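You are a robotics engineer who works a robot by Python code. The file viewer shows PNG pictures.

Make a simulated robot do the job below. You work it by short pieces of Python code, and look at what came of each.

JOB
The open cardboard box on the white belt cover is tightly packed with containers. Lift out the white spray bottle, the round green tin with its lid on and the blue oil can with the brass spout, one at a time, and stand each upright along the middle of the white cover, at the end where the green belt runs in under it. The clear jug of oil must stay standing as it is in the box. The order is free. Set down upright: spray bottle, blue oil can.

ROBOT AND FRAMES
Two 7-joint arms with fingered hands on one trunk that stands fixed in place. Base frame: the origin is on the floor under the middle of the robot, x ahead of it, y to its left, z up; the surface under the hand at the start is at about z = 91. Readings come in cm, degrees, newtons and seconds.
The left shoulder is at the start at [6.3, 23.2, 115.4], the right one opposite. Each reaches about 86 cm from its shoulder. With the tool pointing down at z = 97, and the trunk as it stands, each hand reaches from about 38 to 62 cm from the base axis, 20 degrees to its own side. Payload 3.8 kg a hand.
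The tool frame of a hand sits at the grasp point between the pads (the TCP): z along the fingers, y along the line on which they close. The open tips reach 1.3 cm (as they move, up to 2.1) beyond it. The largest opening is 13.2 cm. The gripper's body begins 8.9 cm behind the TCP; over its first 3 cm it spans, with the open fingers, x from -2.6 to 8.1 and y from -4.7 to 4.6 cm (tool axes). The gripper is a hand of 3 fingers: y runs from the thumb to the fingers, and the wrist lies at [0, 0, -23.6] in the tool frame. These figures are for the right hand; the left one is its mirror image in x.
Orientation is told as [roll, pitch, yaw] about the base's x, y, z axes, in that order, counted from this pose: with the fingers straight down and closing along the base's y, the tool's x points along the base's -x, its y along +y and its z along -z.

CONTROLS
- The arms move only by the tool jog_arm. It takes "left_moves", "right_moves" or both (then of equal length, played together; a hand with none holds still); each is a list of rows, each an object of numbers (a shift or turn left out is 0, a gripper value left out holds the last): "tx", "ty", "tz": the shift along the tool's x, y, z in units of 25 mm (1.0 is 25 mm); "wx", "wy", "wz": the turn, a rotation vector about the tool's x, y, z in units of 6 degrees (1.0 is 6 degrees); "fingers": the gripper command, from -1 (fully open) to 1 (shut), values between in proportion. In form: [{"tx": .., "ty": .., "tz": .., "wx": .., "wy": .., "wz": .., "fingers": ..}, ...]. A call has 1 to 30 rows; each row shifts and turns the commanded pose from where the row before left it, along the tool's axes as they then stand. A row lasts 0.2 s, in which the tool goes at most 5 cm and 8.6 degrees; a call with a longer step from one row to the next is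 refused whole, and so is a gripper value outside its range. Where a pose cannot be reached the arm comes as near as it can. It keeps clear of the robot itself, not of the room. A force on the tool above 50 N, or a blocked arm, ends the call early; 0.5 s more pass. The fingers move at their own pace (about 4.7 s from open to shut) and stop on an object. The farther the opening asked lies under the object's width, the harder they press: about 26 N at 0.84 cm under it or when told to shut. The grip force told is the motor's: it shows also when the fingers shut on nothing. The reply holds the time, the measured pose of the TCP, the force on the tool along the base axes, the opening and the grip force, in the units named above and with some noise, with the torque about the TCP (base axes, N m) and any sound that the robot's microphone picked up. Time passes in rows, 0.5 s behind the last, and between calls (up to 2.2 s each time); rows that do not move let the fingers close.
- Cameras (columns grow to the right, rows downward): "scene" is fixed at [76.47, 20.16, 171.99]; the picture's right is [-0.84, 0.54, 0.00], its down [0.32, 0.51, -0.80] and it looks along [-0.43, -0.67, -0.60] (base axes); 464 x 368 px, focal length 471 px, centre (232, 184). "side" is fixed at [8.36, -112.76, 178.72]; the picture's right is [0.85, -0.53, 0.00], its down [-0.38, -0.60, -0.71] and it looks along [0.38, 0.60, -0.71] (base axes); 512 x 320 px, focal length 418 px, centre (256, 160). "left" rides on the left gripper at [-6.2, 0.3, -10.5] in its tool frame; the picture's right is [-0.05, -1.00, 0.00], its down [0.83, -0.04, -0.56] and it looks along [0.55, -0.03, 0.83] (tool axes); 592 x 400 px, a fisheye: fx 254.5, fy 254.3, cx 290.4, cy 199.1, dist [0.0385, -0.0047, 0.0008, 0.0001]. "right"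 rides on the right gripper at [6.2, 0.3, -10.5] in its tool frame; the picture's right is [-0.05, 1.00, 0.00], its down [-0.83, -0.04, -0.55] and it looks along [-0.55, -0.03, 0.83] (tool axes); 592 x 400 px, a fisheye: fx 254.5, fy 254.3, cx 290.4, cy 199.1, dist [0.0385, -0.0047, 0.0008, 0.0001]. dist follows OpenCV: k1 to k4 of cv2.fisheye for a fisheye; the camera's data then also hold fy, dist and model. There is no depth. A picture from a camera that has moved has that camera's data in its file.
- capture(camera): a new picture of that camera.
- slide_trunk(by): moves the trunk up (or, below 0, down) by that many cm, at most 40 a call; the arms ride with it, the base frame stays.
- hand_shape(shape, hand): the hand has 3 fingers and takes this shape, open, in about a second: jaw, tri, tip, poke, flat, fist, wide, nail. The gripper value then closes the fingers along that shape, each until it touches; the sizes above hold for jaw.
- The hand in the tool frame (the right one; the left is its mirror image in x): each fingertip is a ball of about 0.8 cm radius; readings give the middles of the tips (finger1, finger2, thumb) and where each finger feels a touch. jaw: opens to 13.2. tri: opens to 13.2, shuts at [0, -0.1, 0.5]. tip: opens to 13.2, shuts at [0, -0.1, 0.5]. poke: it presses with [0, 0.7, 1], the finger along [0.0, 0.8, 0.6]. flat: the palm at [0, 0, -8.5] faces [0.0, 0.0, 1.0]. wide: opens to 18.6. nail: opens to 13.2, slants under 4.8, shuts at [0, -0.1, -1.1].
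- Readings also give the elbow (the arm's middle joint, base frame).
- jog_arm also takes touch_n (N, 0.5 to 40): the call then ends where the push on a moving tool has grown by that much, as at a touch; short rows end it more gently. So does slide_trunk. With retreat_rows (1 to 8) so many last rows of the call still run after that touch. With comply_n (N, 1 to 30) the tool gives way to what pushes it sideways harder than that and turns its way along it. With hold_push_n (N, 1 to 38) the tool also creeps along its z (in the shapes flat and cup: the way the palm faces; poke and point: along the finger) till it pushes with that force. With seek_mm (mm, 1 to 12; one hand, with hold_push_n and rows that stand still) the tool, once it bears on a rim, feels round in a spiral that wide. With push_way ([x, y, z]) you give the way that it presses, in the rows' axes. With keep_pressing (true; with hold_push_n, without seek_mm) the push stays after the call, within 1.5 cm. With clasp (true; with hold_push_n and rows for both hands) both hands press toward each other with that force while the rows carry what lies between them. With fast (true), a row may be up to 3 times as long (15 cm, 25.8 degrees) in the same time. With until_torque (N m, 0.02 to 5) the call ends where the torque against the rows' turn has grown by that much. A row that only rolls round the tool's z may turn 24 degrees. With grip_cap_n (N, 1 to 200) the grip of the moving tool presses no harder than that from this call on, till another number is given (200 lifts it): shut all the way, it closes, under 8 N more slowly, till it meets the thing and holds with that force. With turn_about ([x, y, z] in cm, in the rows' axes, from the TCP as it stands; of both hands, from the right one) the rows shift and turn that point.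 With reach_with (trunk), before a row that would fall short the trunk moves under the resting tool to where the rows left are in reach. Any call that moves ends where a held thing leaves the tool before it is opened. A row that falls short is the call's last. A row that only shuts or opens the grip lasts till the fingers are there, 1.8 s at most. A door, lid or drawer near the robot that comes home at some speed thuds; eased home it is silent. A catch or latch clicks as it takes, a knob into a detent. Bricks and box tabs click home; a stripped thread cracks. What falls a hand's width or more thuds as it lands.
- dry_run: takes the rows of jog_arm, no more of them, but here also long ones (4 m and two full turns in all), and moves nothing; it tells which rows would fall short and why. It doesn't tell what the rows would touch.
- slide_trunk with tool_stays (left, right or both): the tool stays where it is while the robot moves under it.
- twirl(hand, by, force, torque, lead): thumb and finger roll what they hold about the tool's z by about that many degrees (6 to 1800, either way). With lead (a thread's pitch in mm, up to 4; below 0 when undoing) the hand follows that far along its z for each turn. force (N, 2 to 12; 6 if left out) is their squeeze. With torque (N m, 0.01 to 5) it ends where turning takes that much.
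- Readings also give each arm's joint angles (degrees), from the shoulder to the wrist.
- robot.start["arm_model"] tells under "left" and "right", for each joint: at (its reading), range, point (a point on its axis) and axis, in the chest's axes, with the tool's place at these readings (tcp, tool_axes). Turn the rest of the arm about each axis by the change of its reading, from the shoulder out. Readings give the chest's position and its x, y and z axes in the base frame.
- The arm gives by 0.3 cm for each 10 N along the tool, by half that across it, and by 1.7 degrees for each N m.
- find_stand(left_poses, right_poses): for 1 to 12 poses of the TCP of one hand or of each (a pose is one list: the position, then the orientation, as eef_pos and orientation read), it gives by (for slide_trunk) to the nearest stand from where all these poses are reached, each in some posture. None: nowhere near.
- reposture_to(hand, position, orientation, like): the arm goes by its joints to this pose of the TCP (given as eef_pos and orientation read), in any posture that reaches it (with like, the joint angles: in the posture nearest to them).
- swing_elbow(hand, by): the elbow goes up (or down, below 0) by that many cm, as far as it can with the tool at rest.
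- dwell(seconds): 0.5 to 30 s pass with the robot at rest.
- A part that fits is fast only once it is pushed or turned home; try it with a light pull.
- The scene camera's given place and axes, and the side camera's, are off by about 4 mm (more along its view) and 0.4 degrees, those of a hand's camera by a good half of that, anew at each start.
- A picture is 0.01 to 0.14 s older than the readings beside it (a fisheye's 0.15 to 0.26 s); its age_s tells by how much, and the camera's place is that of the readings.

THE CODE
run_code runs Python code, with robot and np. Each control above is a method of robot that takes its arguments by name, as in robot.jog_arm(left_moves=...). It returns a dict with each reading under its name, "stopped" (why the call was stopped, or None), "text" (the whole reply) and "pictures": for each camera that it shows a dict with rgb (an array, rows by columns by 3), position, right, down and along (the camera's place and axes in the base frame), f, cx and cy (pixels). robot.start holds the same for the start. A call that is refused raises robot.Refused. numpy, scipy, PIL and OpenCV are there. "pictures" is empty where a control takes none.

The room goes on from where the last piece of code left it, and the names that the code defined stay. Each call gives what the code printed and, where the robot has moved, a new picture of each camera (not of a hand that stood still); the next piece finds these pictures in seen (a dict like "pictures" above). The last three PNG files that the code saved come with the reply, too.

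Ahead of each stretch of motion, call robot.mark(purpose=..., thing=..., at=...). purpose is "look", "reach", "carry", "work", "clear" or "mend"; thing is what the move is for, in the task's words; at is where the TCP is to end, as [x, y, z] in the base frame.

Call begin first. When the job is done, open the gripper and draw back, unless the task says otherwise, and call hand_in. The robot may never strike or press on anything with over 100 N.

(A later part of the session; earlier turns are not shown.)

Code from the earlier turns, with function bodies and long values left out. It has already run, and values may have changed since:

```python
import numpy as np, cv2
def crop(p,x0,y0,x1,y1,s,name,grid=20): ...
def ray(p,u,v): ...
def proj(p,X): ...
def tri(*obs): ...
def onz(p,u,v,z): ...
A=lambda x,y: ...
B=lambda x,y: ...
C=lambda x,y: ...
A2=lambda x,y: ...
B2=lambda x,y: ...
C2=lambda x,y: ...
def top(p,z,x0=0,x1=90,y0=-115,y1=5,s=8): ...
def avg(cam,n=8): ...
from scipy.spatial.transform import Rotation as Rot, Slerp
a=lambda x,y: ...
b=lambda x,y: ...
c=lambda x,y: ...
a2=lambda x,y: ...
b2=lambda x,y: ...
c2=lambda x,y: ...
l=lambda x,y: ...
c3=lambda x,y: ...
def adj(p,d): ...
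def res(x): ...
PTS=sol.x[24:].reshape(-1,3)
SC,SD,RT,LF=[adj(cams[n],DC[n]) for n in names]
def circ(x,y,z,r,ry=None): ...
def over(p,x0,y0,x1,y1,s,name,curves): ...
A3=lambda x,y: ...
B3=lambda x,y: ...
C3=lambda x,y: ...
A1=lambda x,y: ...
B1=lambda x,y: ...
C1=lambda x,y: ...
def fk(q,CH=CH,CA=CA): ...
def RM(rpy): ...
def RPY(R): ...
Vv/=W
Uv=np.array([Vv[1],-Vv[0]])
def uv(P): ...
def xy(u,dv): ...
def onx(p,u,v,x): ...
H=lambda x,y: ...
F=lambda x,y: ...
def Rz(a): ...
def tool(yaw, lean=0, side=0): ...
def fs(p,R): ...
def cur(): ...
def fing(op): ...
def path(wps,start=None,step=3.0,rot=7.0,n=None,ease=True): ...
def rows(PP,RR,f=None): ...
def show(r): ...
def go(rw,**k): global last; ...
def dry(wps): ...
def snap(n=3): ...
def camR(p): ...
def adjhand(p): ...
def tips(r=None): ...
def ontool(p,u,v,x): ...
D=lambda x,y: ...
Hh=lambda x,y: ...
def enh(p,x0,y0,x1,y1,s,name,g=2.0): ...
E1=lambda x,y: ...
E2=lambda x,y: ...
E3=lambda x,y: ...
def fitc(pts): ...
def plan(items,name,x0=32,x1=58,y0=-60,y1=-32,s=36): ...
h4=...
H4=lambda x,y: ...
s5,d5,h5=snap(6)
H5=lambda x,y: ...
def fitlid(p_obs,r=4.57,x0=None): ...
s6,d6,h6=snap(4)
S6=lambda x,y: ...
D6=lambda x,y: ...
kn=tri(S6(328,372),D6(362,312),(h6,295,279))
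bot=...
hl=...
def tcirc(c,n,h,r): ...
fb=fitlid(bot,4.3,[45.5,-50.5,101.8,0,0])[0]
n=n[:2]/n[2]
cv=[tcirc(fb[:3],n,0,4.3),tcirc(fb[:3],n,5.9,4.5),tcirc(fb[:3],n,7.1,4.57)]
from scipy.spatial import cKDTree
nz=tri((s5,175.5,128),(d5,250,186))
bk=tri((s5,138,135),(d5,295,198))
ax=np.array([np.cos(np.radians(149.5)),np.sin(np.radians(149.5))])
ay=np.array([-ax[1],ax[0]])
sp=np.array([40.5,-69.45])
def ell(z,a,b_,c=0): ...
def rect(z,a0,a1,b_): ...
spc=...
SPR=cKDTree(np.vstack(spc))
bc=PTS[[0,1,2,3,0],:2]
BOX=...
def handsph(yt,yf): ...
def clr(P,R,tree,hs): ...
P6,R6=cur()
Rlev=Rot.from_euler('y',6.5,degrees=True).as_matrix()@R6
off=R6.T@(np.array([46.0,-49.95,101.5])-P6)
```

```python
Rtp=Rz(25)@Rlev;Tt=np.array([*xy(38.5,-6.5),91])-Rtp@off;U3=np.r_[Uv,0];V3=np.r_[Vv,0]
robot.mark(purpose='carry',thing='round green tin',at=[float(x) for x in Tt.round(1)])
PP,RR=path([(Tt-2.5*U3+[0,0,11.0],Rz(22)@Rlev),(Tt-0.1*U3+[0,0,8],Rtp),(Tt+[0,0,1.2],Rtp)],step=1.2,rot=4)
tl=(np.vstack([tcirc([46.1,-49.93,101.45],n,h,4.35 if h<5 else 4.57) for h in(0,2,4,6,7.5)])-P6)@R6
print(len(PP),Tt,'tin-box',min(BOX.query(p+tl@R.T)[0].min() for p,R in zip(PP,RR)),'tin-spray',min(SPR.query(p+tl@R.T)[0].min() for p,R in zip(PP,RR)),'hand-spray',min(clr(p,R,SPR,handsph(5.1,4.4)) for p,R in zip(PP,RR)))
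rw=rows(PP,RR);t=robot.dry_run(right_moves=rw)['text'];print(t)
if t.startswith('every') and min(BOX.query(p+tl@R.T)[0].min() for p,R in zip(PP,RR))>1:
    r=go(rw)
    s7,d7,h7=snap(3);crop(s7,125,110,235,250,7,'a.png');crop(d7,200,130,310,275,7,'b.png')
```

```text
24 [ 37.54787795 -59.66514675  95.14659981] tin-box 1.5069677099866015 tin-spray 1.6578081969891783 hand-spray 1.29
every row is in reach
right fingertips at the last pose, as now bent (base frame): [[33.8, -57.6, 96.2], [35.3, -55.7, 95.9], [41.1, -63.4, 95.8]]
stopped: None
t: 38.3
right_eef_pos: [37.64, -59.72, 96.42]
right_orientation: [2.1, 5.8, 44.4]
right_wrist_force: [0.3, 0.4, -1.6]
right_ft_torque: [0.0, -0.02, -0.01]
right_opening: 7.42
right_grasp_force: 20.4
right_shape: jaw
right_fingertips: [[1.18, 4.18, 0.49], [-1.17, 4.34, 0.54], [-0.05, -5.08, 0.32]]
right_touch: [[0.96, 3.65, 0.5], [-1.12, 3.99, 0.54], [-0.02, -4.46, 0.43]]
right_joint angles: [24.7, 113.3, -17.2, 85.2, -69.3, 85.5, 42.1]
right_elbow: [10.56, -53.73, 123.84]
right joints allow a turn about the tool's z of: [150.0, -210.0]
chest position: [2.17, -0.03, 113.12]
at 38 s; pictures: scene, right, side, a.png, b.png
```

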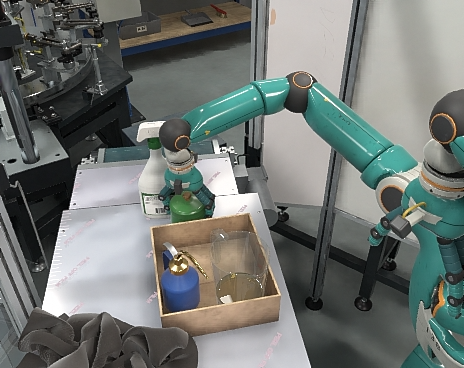

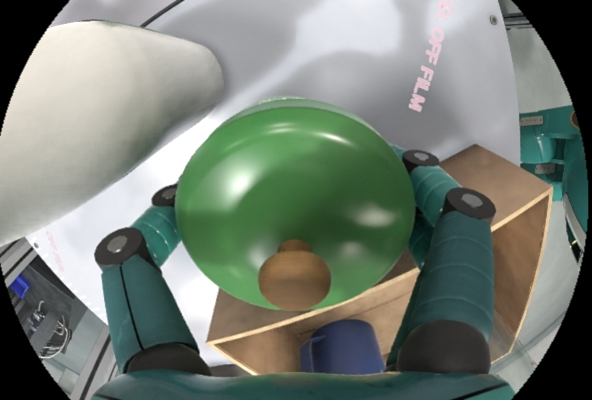

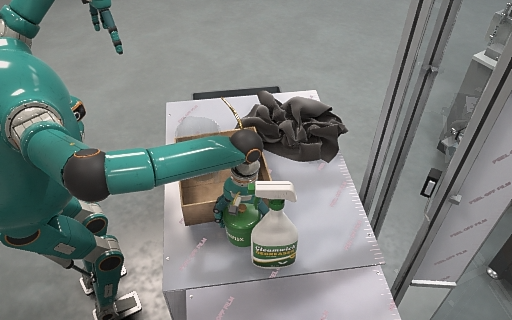

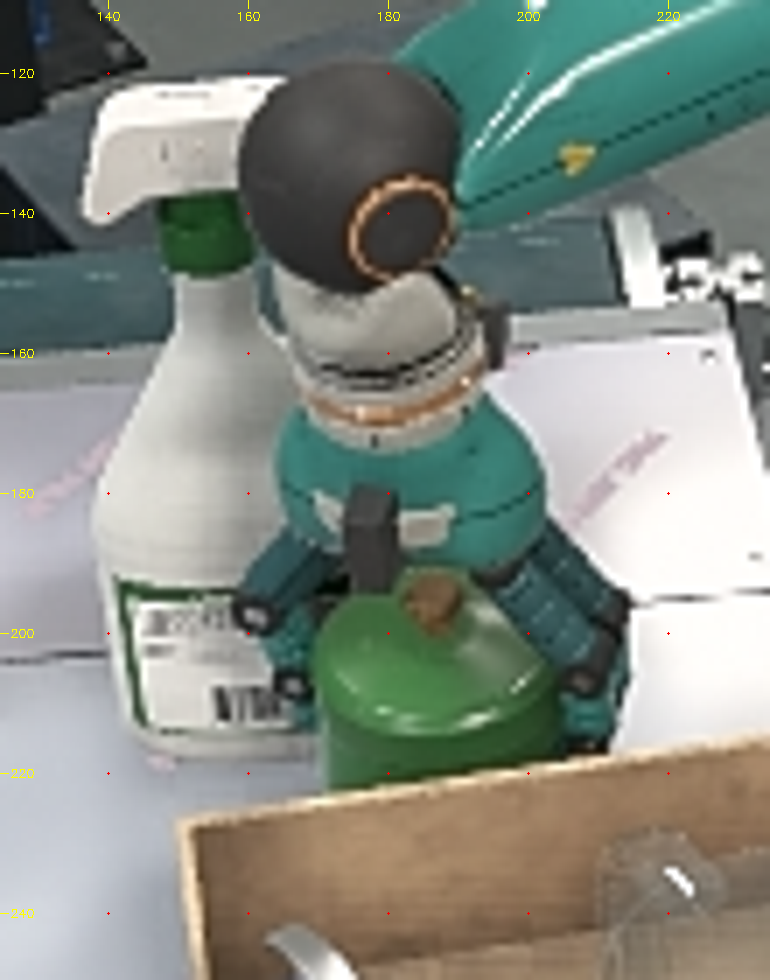

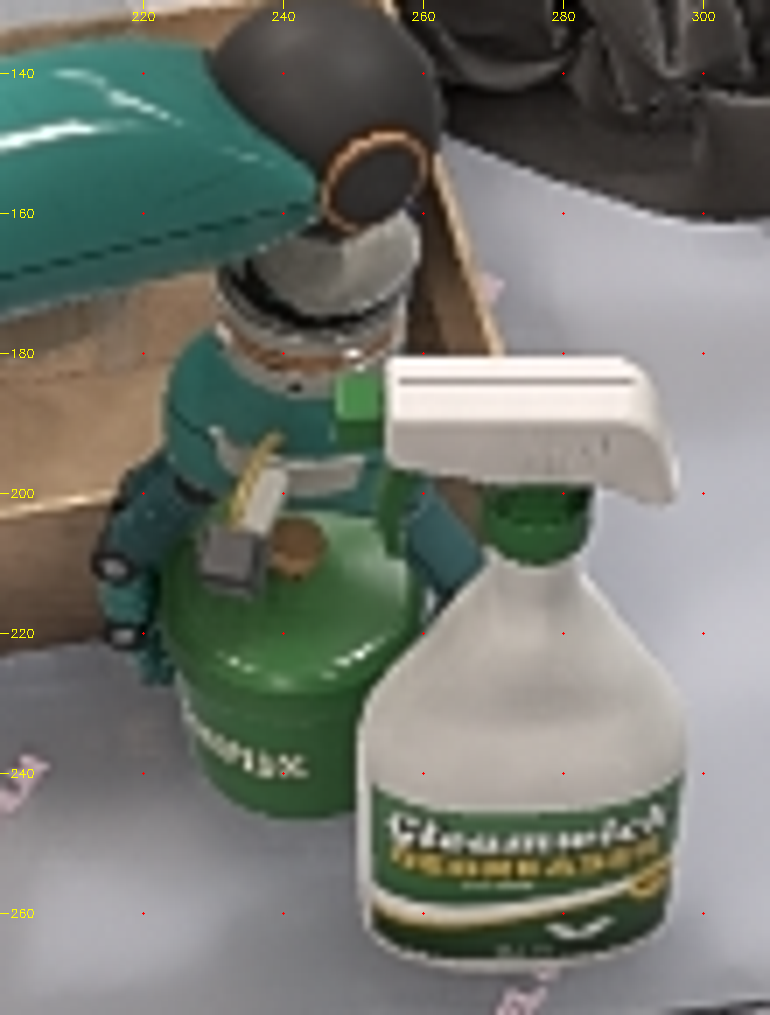

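```python
P,R=cur()
zs=[P[2],96.0,95.6,95.35,95.2,95.05,94.9,94.75,94.6,94.45]
r=go(rows(np.array([[P[0],P[1],z] for z in zs]),[R]*len(zs)),touch_n=3)
if r['stopped']:
    P,R=cur();robot.mark(purpose='clear',thing='round green tin',at=[float(x) for x in P.round(1)])
    r=go([{'fingers':fing(10.0)}])
    s8,d8,h8=snap(4);crop(s8,145,170,225,240,11,'a.png');crop(d8,205,180,285,260,11,'b.png');enh(h8,130,50,460,340,3,'c.png',1.5)
```

```text
stopped: stopped in row 4 (right hand): the force on the tool changed by as much as was asked; the commanded pose now lies on the row's line, as far along as the tool got
t: 39.6
right_eef_pos: [37.57, -59.72, 95.51]
right_orientation: [2.2, 5.8, 44.4]
right_wrist_force: [0.0, -0.2, -1.5]
right_ft_torque: [0.0, 0.03, -0.03]
right_opening: 7.41
right_grasp_force: 20.0
right_shape: jaw
right_fingertips: [[1.18, 4.18, 0.49], [-1.17, 4.34, 0.54], [-0.05, -5.08, 0.32]]
right_touch: [[0.96, 3.81, 0.49], [-1.08, 3.84, 0.49], [-0.14, -4.4, 0.44]]
right_joint angles: [24.3, 112.6, -17.4, 85.7, -70.0, 84.7, 42.6]
right_elbow: [10.33, -54.44, 123.59]
right joints allow a turn about the tool's z of: [150.0, -210.0]
chest position: [2.16, -0.02, 113.12]
stopped in row 4 (right hand): the force on the tool changed by as much as was asked; the commanded pose now lies on the row's line, as far along as the tool got
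stopped: None
t: 41.0
right_eef_pos: [37.57, -59.72, 95.5]
right_orientation: [2.1, 5.8, 44.4]
right_wrist_force: [-0.2, 0.1, -0.1]
right_mean force: [-0.01, -0.23, -0.25]
right_ft_torque: [-0.02, -0.01, 0.01]
right_opening: 10.08
right_grasp_force: 0.1
right_shape: jaw
right_fingertips: [[1.27, 5.78, 0.5], [-1.18, 5.86, 0.51], [0.02, -6.05, 0.45]]
right_joint angles: [24.2, 112.7, -17.5, 85.8, -69.9, 84.5, 42.5]
right_elbow: [10.46, -53.76, 123.84]
right joints allow a turn about the tool's z of: [150.0, -210.0]
chest position: [2.16, -0.01, 113.12]
at 41 s; pictures: scene, right, side, a.png, b.png, c.png
```

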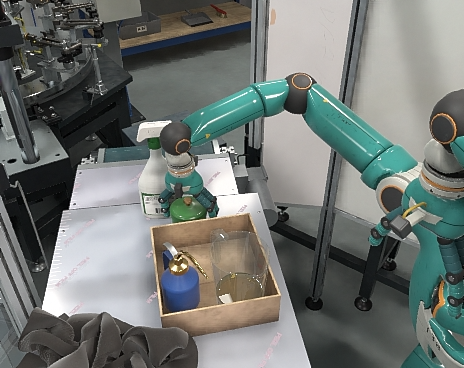

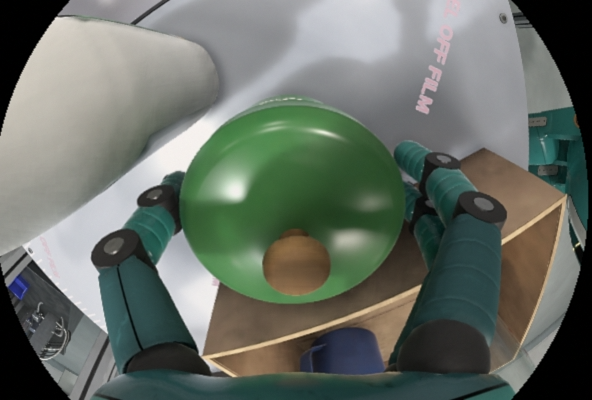

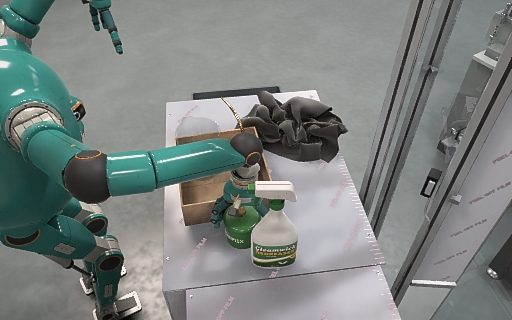

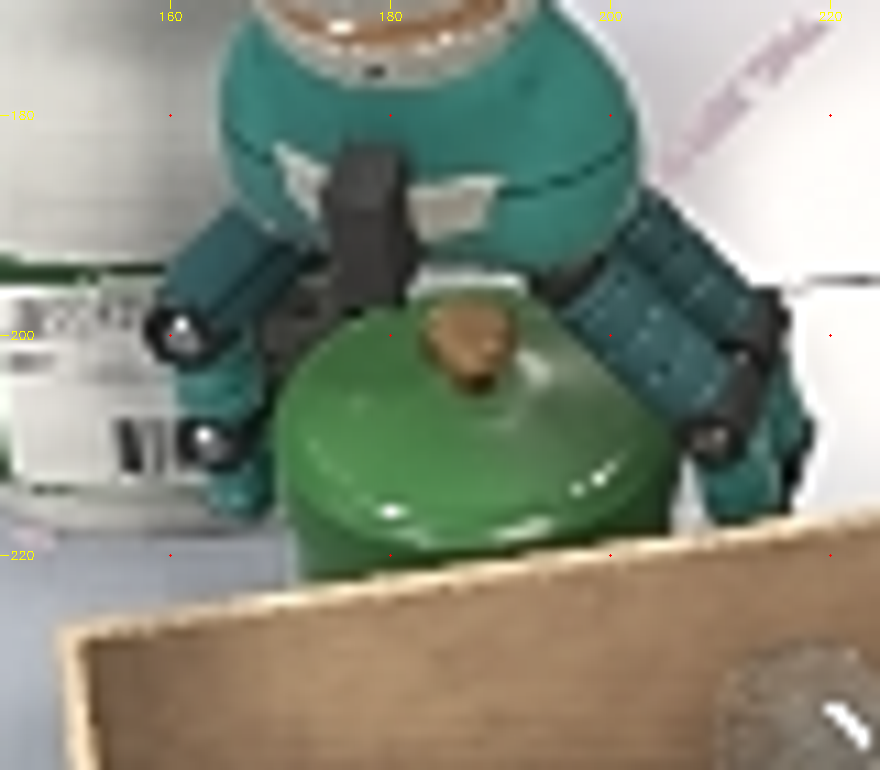

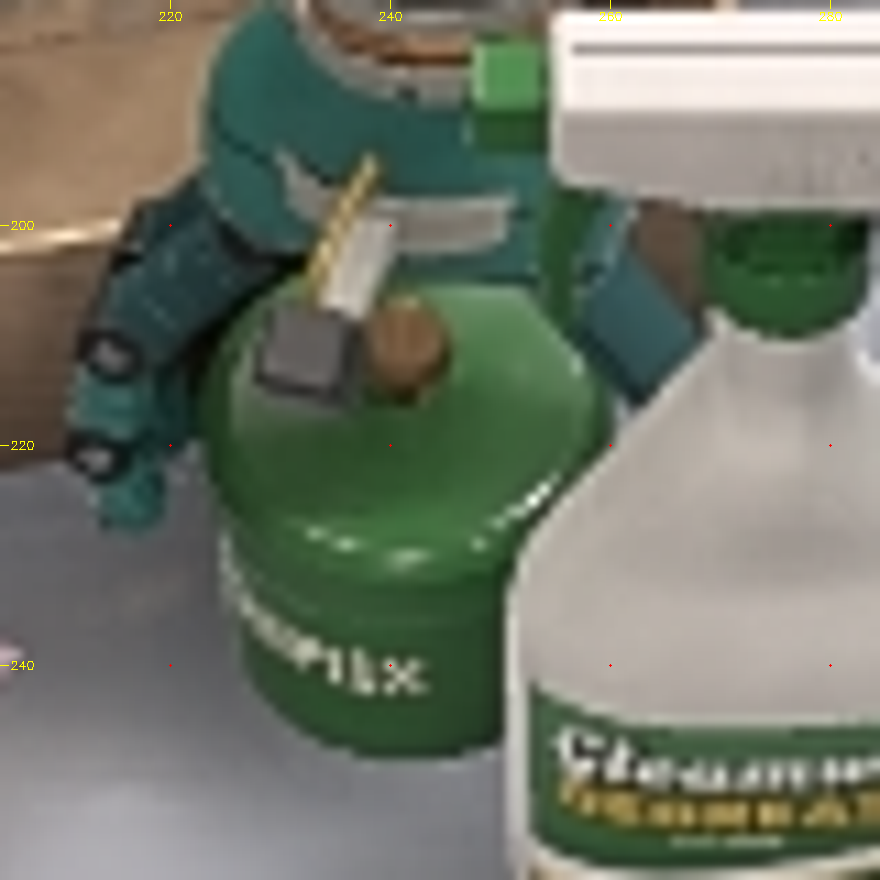

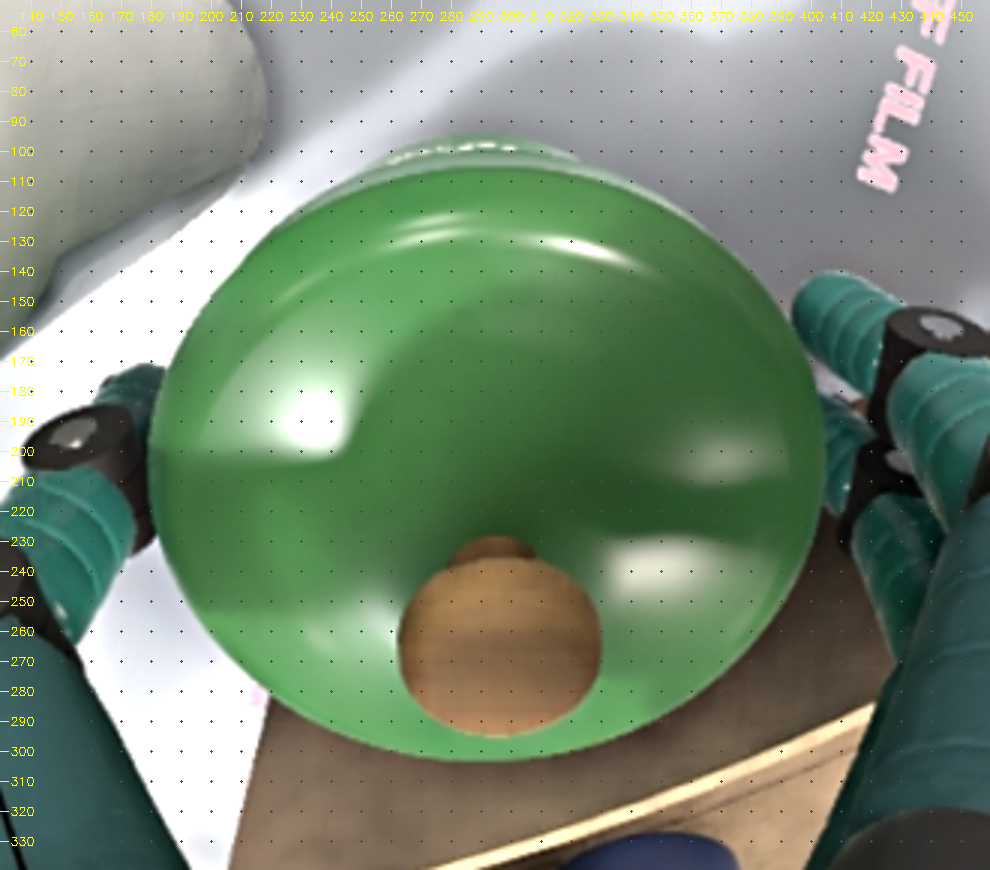

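```python
H8=lambda x,y:(h8,130+x/3-.5,50+y/3-.5);S8=lambda x,y:(s8,145+x/11-.5,170+y/11-.5);D8=lambda x,y:(d8,205+x/11-.5,180+y/11-.5)
print('knob',tri(H8(500,646),S8(470,338),D8(408,345)),'start',tri(H4(559,418),A3(326,192),B3(346,752)))
print('lid',fitlid([H8(*q) for q in[(149,460),(170,355),(240,260),(350,192),(480,167),(610,185),(720,245),(795,335),(825,450),(800,580),(730,675),(620,740),(490,762),(360,740),(240,665),(175,570)]],4.57,[37.8,-59.5,98.2,0,0]))
H4e=lambda x,y:(h4,200+x/6-.5,50+y/6-.5)
print('lid start',fitlid([H4e(*q) for q in[(88,520),(130,345),(240,215),(380,140),(530,117),(680,145),(820,235),(920,370),(955,530),(910,700),(800,835),(670,905),(530,930),(370,905),(230,820),(125,680)]],4.57,[45.5,-50,98.5,0,0]))
print('bottom',fitc([onz(*D8(*q),91) for q in[(243,665),(265,710),(320,745),(400,760),(470,753),(500,740)]]))
print(np.round(tips(),2))
```

```text
knob (array([ 37.88, -59.36, 100.52]), [0.04, 0.01, 0.05]) start (array([ 45.39, -50.  , 100.78]), [0.06, 0.05, 0.06])
lid (array([ 3.787e+01, -5.948e+01,  9.831e+01,  0.000e+00, -6.000e-02]), np.float64(0.03))
lid start (array([ 4.540e+01, -5.006e+01,  9.834e+01, -2.000e-02, -1.000e-02]), np.float64(0.03))
bottom (array([ 37.57, -59.36,   4.04]), np.float64(0.08))
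[[ 32.59 -56.48  95.34]
 [ 34.28 -54.72  95.09]
 [ 41.73 -64.09  94.83]]
at 41 s; pictures: none, as the robot has not moved
```

```python
P,R=cur();tn=np.array([37.85,-59.42]);Rl=tool(34)
robot.mark(purpose='mend',thing='lid of the round green tin',at=[37.85,-59.4,100.0])
PP,RR=path([([*(P[:2]+[.1,.1]),99.3],tool(43,2)),([*tn,101.2],Rl)],step=1.0,rot=3)
print(len(PP),min(clr(p,R_,SPR,handsph(6,5.85)) for p,R_ in zip(PP,RR)),min(clr(p,R_,BOX,handsph(6,5.85)) for p,R_ in zip(PP,RR)))
rw=rows(PP,RR)
for i in range(len(rw)):
    if PP[i][2]>100.0:rw[i]['fingers']=fing(3.8)
rw+=[{'fingers':fing(3.8)},{},{},{},{}]
r=go(rw);print(np.round(tips(),2))
```

```text
11 0.9 1.2
stopped: None
t: 44.3
right_eef_pos: [37.72, -59.39, 101.0]
right_orientation: [-0.1, 0.0, 34.0]
right_wrist_force: [0.2, 0.3, 0.5]
right_mean force: [0.07, -0.14, -0.16]
right_ft_torque: [-0.01, 0.0, 0.01]
right_opening: 3.71
right_grasp_force: 0.2
right_shape: jaw
right_fingertips: [[1.17, 2.48, 0.54], [-1.24, 2.66, 0.45], [0.03, -2.66, 0.38]]
right_joint angles: [28.5, 124.7, -27.2, 85.5, -54.4, 77.6, 45.2]
right_elbow: [9.35, -51.38, 129.22]
right joints allow a turn about the tool's z of: [150.0, -220.0]
chest position: [2.16, -0.01, 113.12]
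[[ 35.36 -57.99 100.46]
 [ 37.26 -56.49 100.55]
 [ 39.18 -61.61 100.62]]
at 44 s; pictures: scene, right, side
```

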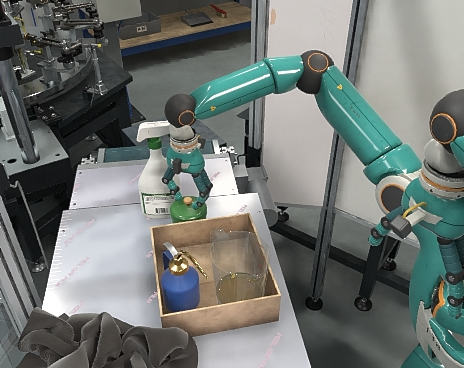

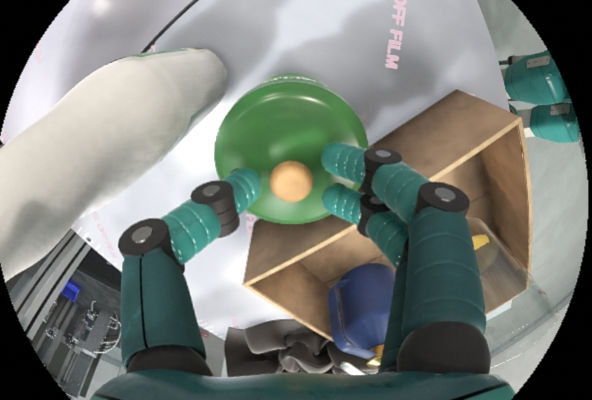

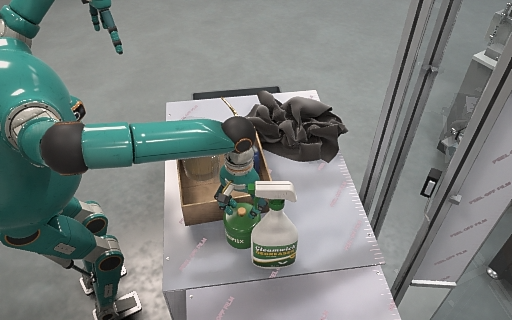

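```python
s9,d9,h9=snap(4)
robot.mark(purpose='mend',thing='lid of the round green tin',at=[37.8,-59.4,100.0])
r=go([{}]*10,hold_push_n=25);print(np.round(tips(),2))
s10,d10,h10=snap(4);enh(h9,190,55,400,240,4,'a.png',1.5);enh(h10,190,55,400,240,4,'b.png',1.5);crop(d10,205,180,285,260,11,'c.png')
```

```text
stopped: None
t: 46.5
right_eef_pos: [37.81, -59.29, 100.31]
right_orientation: [-0.3, -0.2, 34.0]
right_wrist_force: [-2.6, -0.9, 25.2]
right_mean force: [-1.76, -0.23, 18.03]
right_ft_torque: [0.31, 0.18, -0.01]
right_opening: 3.73
right_grasp_force: 0.0
right_shape: jaw
right_fingertips: [[1.19, 2.65, 0.49], [-1.22, 2.63, 0.58], [-0.03, -2.78, 0.34]]
right_touch: [[0.61, 2.71, 1.39], [-0.66, 2.77, 1.44], [-0.29, -2.87, 1.31]]
right_joint angles: [28.0, 123.9, -27.3, 85.7, -55.0, 76.5, 45.3]
right_elbow: [9.66, -51.76, 129.01]
right joints allow a turn about the tool's z of: [150.0, -220.0]
chest position: [1.99, 0.12, 113.12]
heard: snap
[[ 35.34 -57.76  99.8 ]
 [ 37.35 -56.43  99.72]
 [ 39.39 -61.58  99.98]]
at 47 s; pictures: scene, right, side, a.png, b.png, c.png
```

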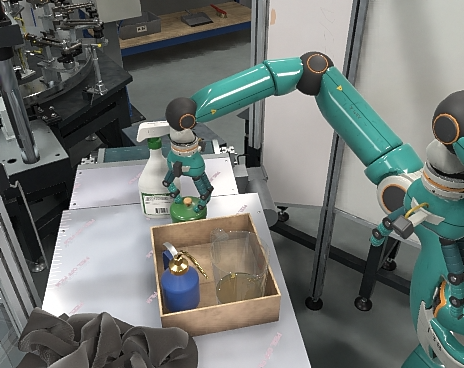

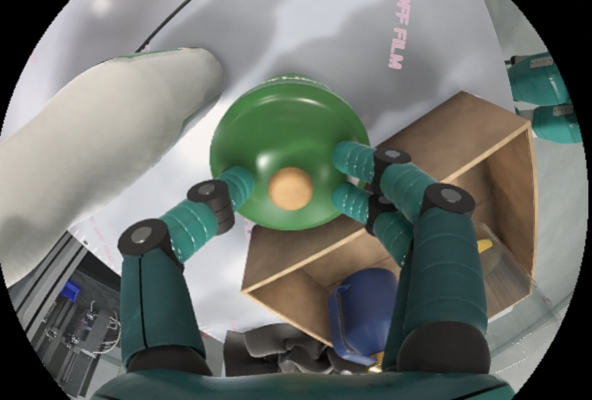

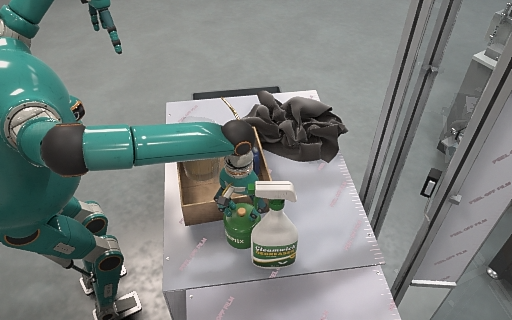

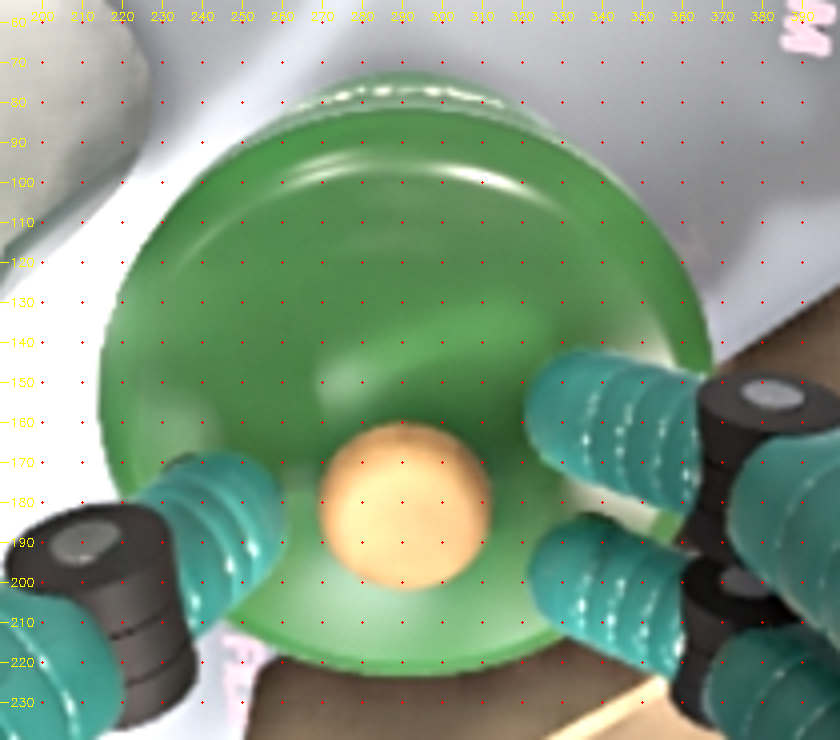

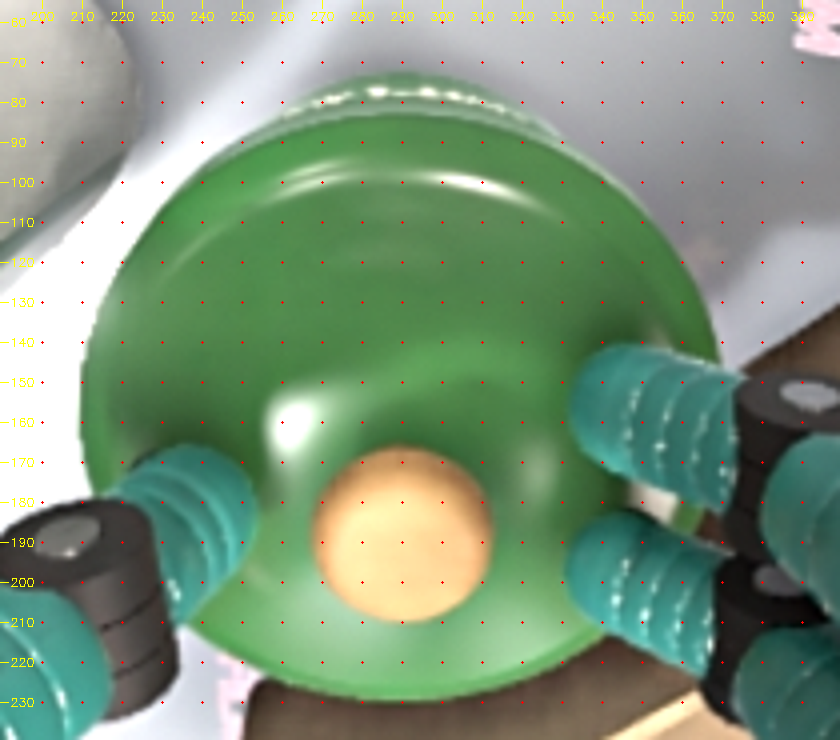

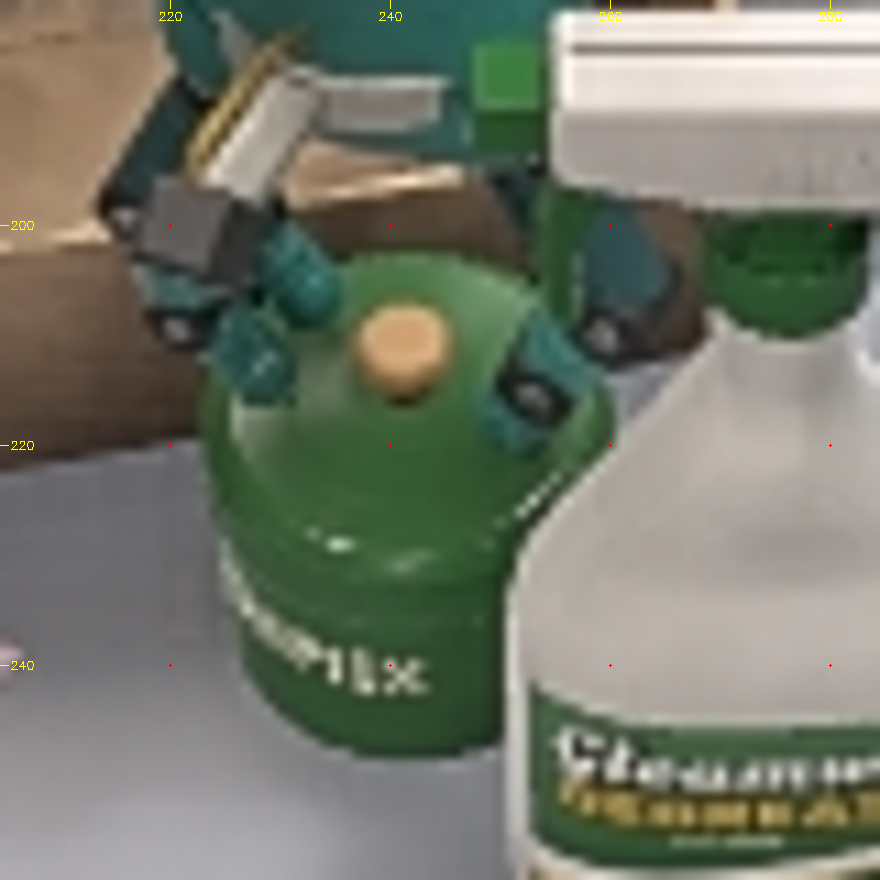

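```python
r=robot.dwell(seconds=0.5);last=r;show(r)
oil=(49.8,-40.55)
cv=[circ(*oil,98.6,3.8),circ(*oil,102.1,1.85),circ(*oil,100.8,1.85),circ(*oil,104.2,0.8),circ(*oil,91.4,3.8)]
over(h4,320,140,460,320,6,'a.png',cv);over(s10,150,235,215,315,12,'b.png',cv);over(RT,225,180,295,260,12,'c.png',cv)
```

```text
stopped: None
t: 47.0
right_eef_pos: [37.81, -59.29, 100.31]
right_orientation: [-0.3, -0.2, 34.0]
right_wrist_force: [-2.3, -0.2, 25.5]
right_mean force: [-2.85, -0.37, 25.4]
right_ft_torque: [0.22, 0.23, 0.02]
right_opening: 3.72
right_grasp_force: 0.0
right_shape: jaw
right_fingertips: [[1.19, 2.65, 0.49], [-1.22, 2.63, 0.58], [-0.03, -2.78, 0.34]]
right_touch: [[0.71, 2.66, 1.45], [-0.73, 2.6, 1.38], [-0.24, -2.81, 1.34]]
right_joint angles: [28.0, 123.9, -27.3, 85.7, -55.0, 76.6, 45.3]
right_elbow: [9.66, -51.76, 129.01]
chest position: [1.99, 0.12, 113.12]
at 47 s; pictures: scene, side, a.png, b.png, c.png
```

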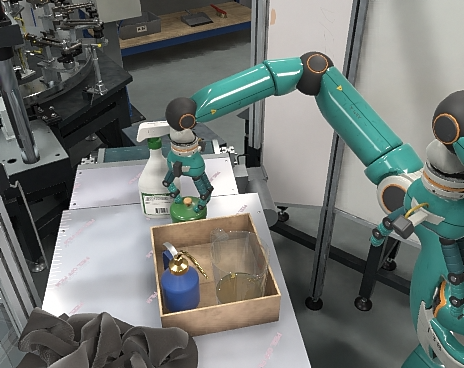

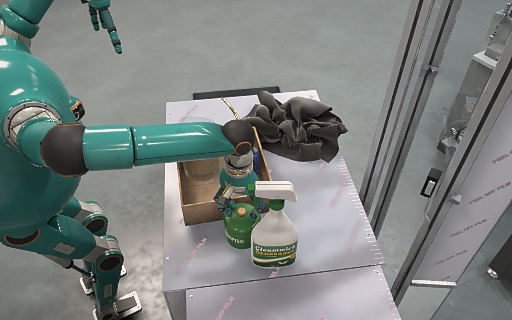

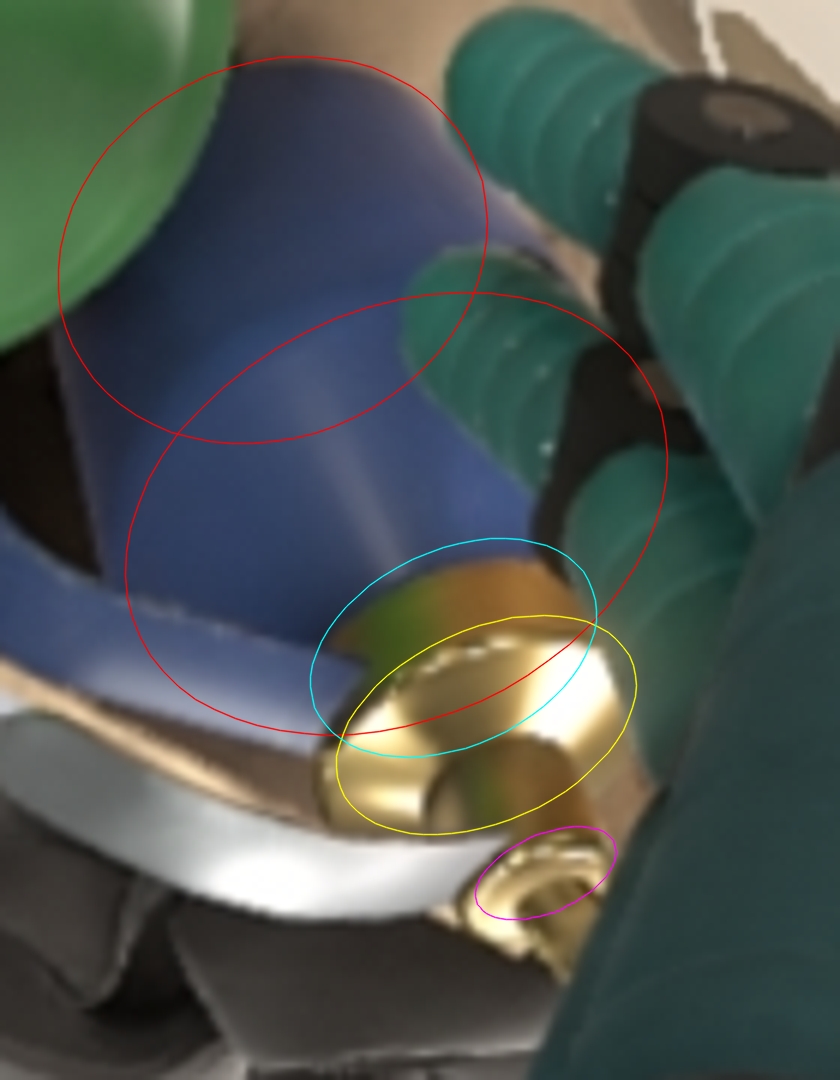

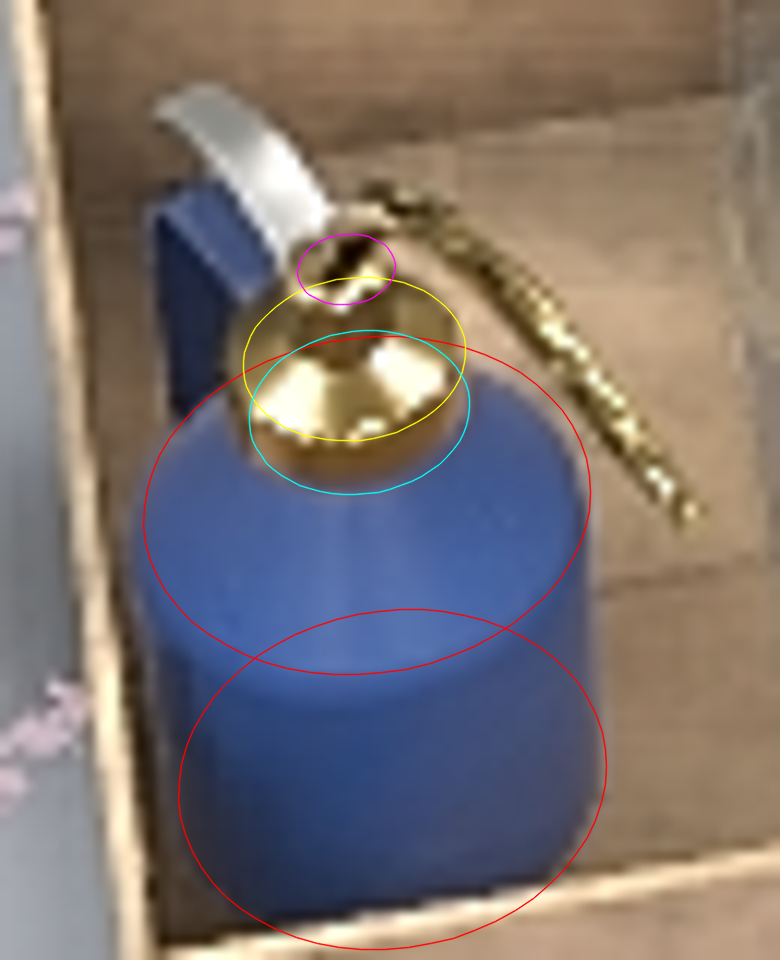

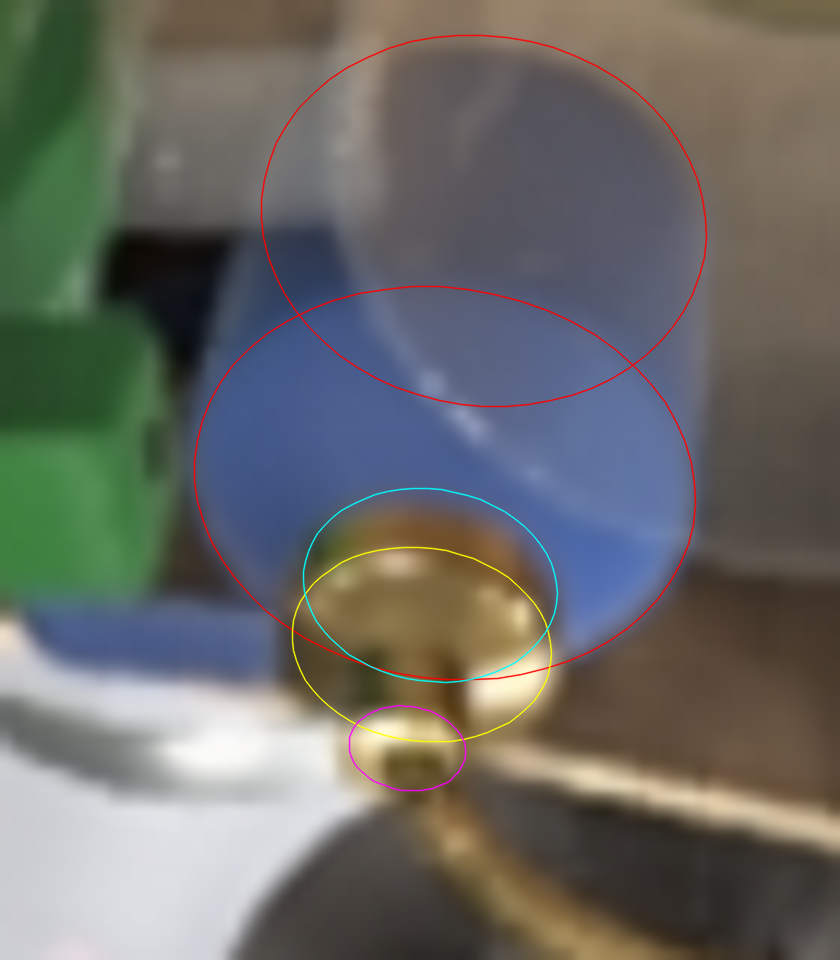

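```python
robot.mark(purpose='work',thing='lid of the round green tin',at=[37.8,-59.4,100.8])
r=go([{'tz':-0.7/2.5},{'tz':-0.6/2.5},{'fingers':1.0},{},{}],grip_cap_n=8)
```

```text
stopped: None
t: 50.9
right_eef_pos: [37.88, -59.31, 100.8]
right_orientation: [-0.1, -0.2, 34.0]
right_wrist_force: [0.8, 0.7, 9.8]
right_mean force: [-0.64, 0.46, 11.01]
right_ft_torque: [0.27, 0.07, 0.02]
right_opening: 1.04
right_grasp_force: 8.0
right_shape: jaw
right_fingertips: [[1.2, 0.89, 0.5], [-1.2, 2.01, 0.73], [-0.08, -2.02, 0.64]]
right_touch: [[0.72, 0.53, 0.54], [-0.67, 2.02, 1.75], [0.01, -1.5, 0.75]]
right_joint angles: [28.4, 124.6, -27.5, 85.7, -54.2, 77.1, 45.0]
right_elbow: [9.45, -51.46, 129.48]
right joints allow a turn about the tool's z of: [150.0, -220.0]
chest position: [2.15, 0.03, 113.14]
at 51 s; pictures: scene, right, side
```

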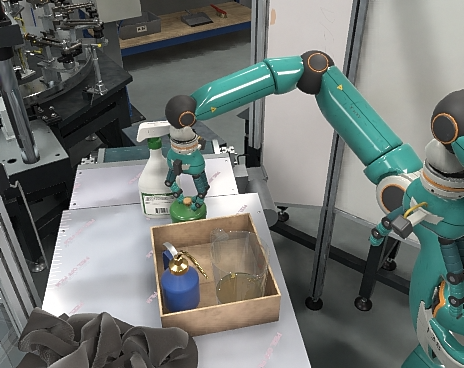

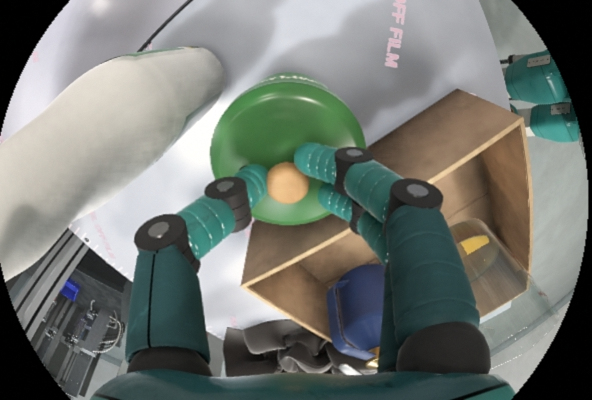

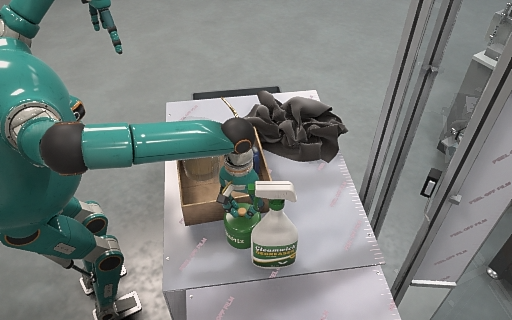

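```python
r=go([{'tz':-0.14/2.5}]*5+[{},{},{}])
s11,d11,h11=snap(3);crop(d11,205,180,285,260,9,'a.png');enh(h11,190,55,400,240,4,'b.png',1.5)
```

```text
stopped: None
t: 52.6
right_eef_pos: [37.76, -59.31, 101.03]
right_orientation: [-0.2, 0.1, 33.9]
right_wrist_force: [0.4, 0.5, -0.2]
right_mean force: [-0.5, 0.27, -0.31]
right_ft_torque: [0.01, -0.01, 0.0]
right_opening: 0.82
right_grasp_force: 5.2
right_shape: jaw
right_fingertips: [[1.2, 0.89, 0.5], [-1.1, 1.37, 0.57], [-0.04, -1.75, 0.42]]
right_touch: [[0.59, 0.62, 0.42], [-0.86, 0.98, 0.64], [-0.11, -1.09, 0.43]]
right_joint angles: [28.6, 125.1, -27.8, 85.9, -54.1, 77.1, 45.1]
right_elbow: [9.13, -51.23, 129.75]
right joints allow a turn about the tool's z of: [150.0, -220.0]
chest position: [2.13, 0.1, 113.11]
heard: pop
at 53 s; pictures: scene, side, a.png, b.png
```

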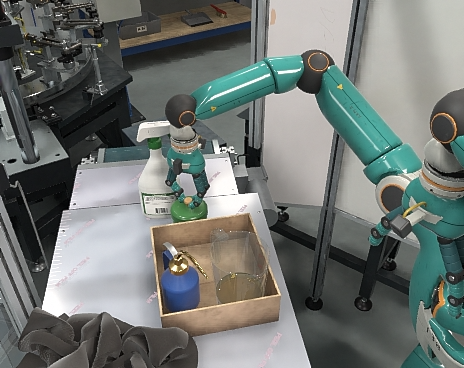

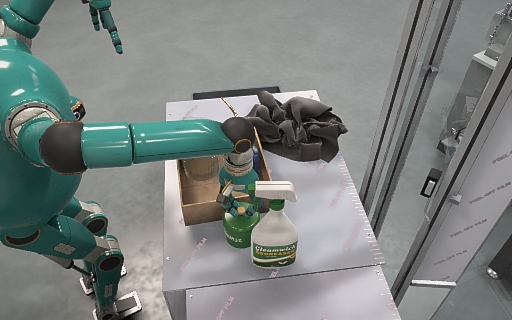

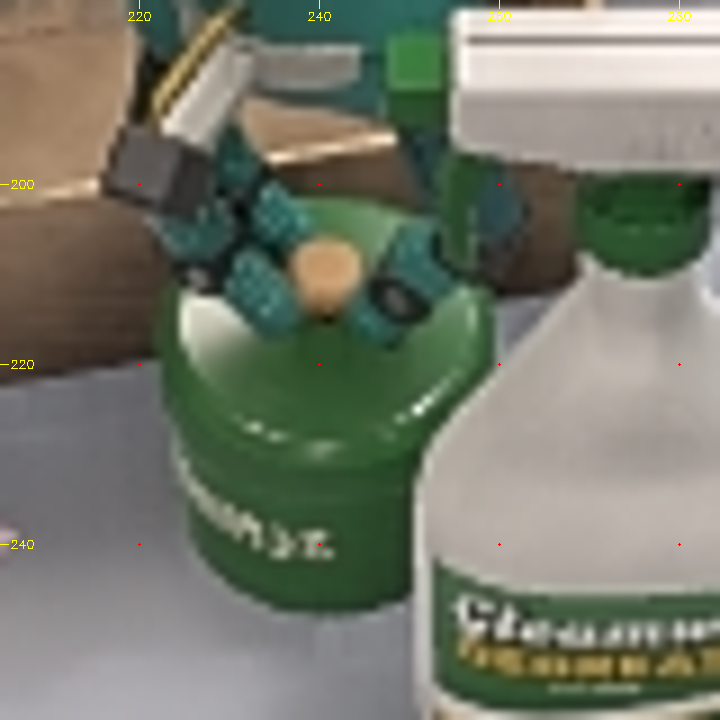

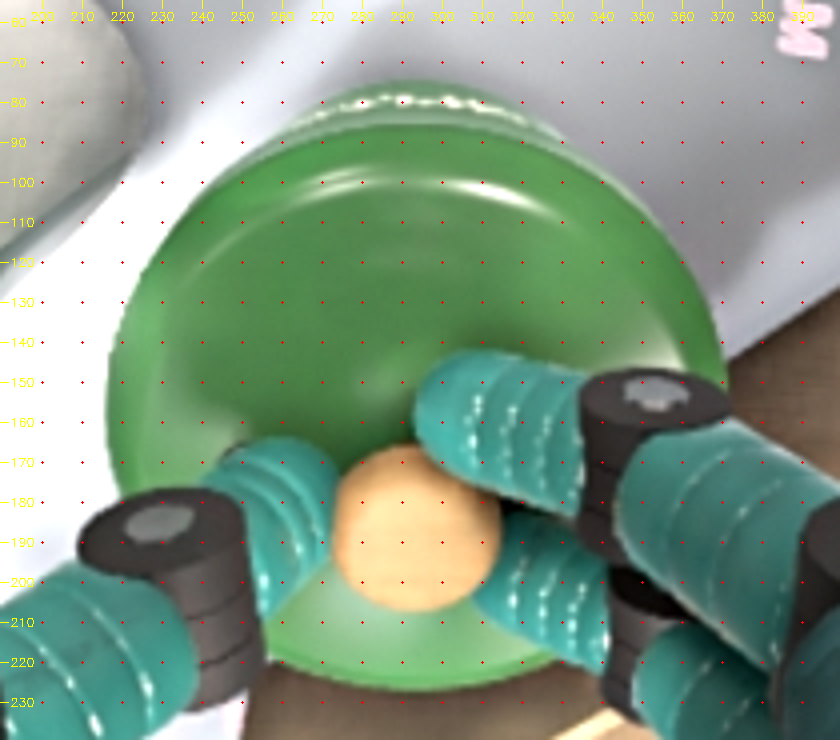

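```python
robot.mark(purpose='mend',thing='lid of the round green tin',at=[37.8,-59.3,100.3])
r=go([{'tz':-0.2/2.5}]*4+[{},{},{}])
s11,d11,h11=snap(3);crop(d11,205,180,285,260,9,'a.png');enh(h11,190,55,400,240,4,'b.png',1.5);crop(s11,145,170,225,240,9,'c.png')
```

```text
stopped: None
t: 54.1
right_eef_pos: [37.81, -59.32, 101.77]
right_orientation: [-0.2, 0.1, 33.9]
right_wrist_force: [0.5, -0.3, 0.9]
right_mean force: [0.16, -0.18, -0.48]
right_ft_torque: [0.0, 0.0, 0.01]
right_opening: 0.82
right_grasp_force: 6.1
right_shape: jaw
right_fingertips: [[1.2, 0.89, 0.5], [-1.1, 1.37, 0.57], [-0.04, -1.75, 0.42]]
right_touch: [[0.63, 0.68, 0.41], [-0.95, 1.01, 0.61], [-0.13, -1.09, 0.51]]
right_joint angles: [28.5, 125.2, -26.7, 85.1, -54.0, 78.4, 45.0]
right_elbow: [9.16, -51.25, 129.49]
right joints allow a turn about the tool's z of: [150.0, -220.0]
chest position: [2.13, 0.1, 113.11]
at 54 s; pictures: scene, right, side, a.png, b.png, c.png
```

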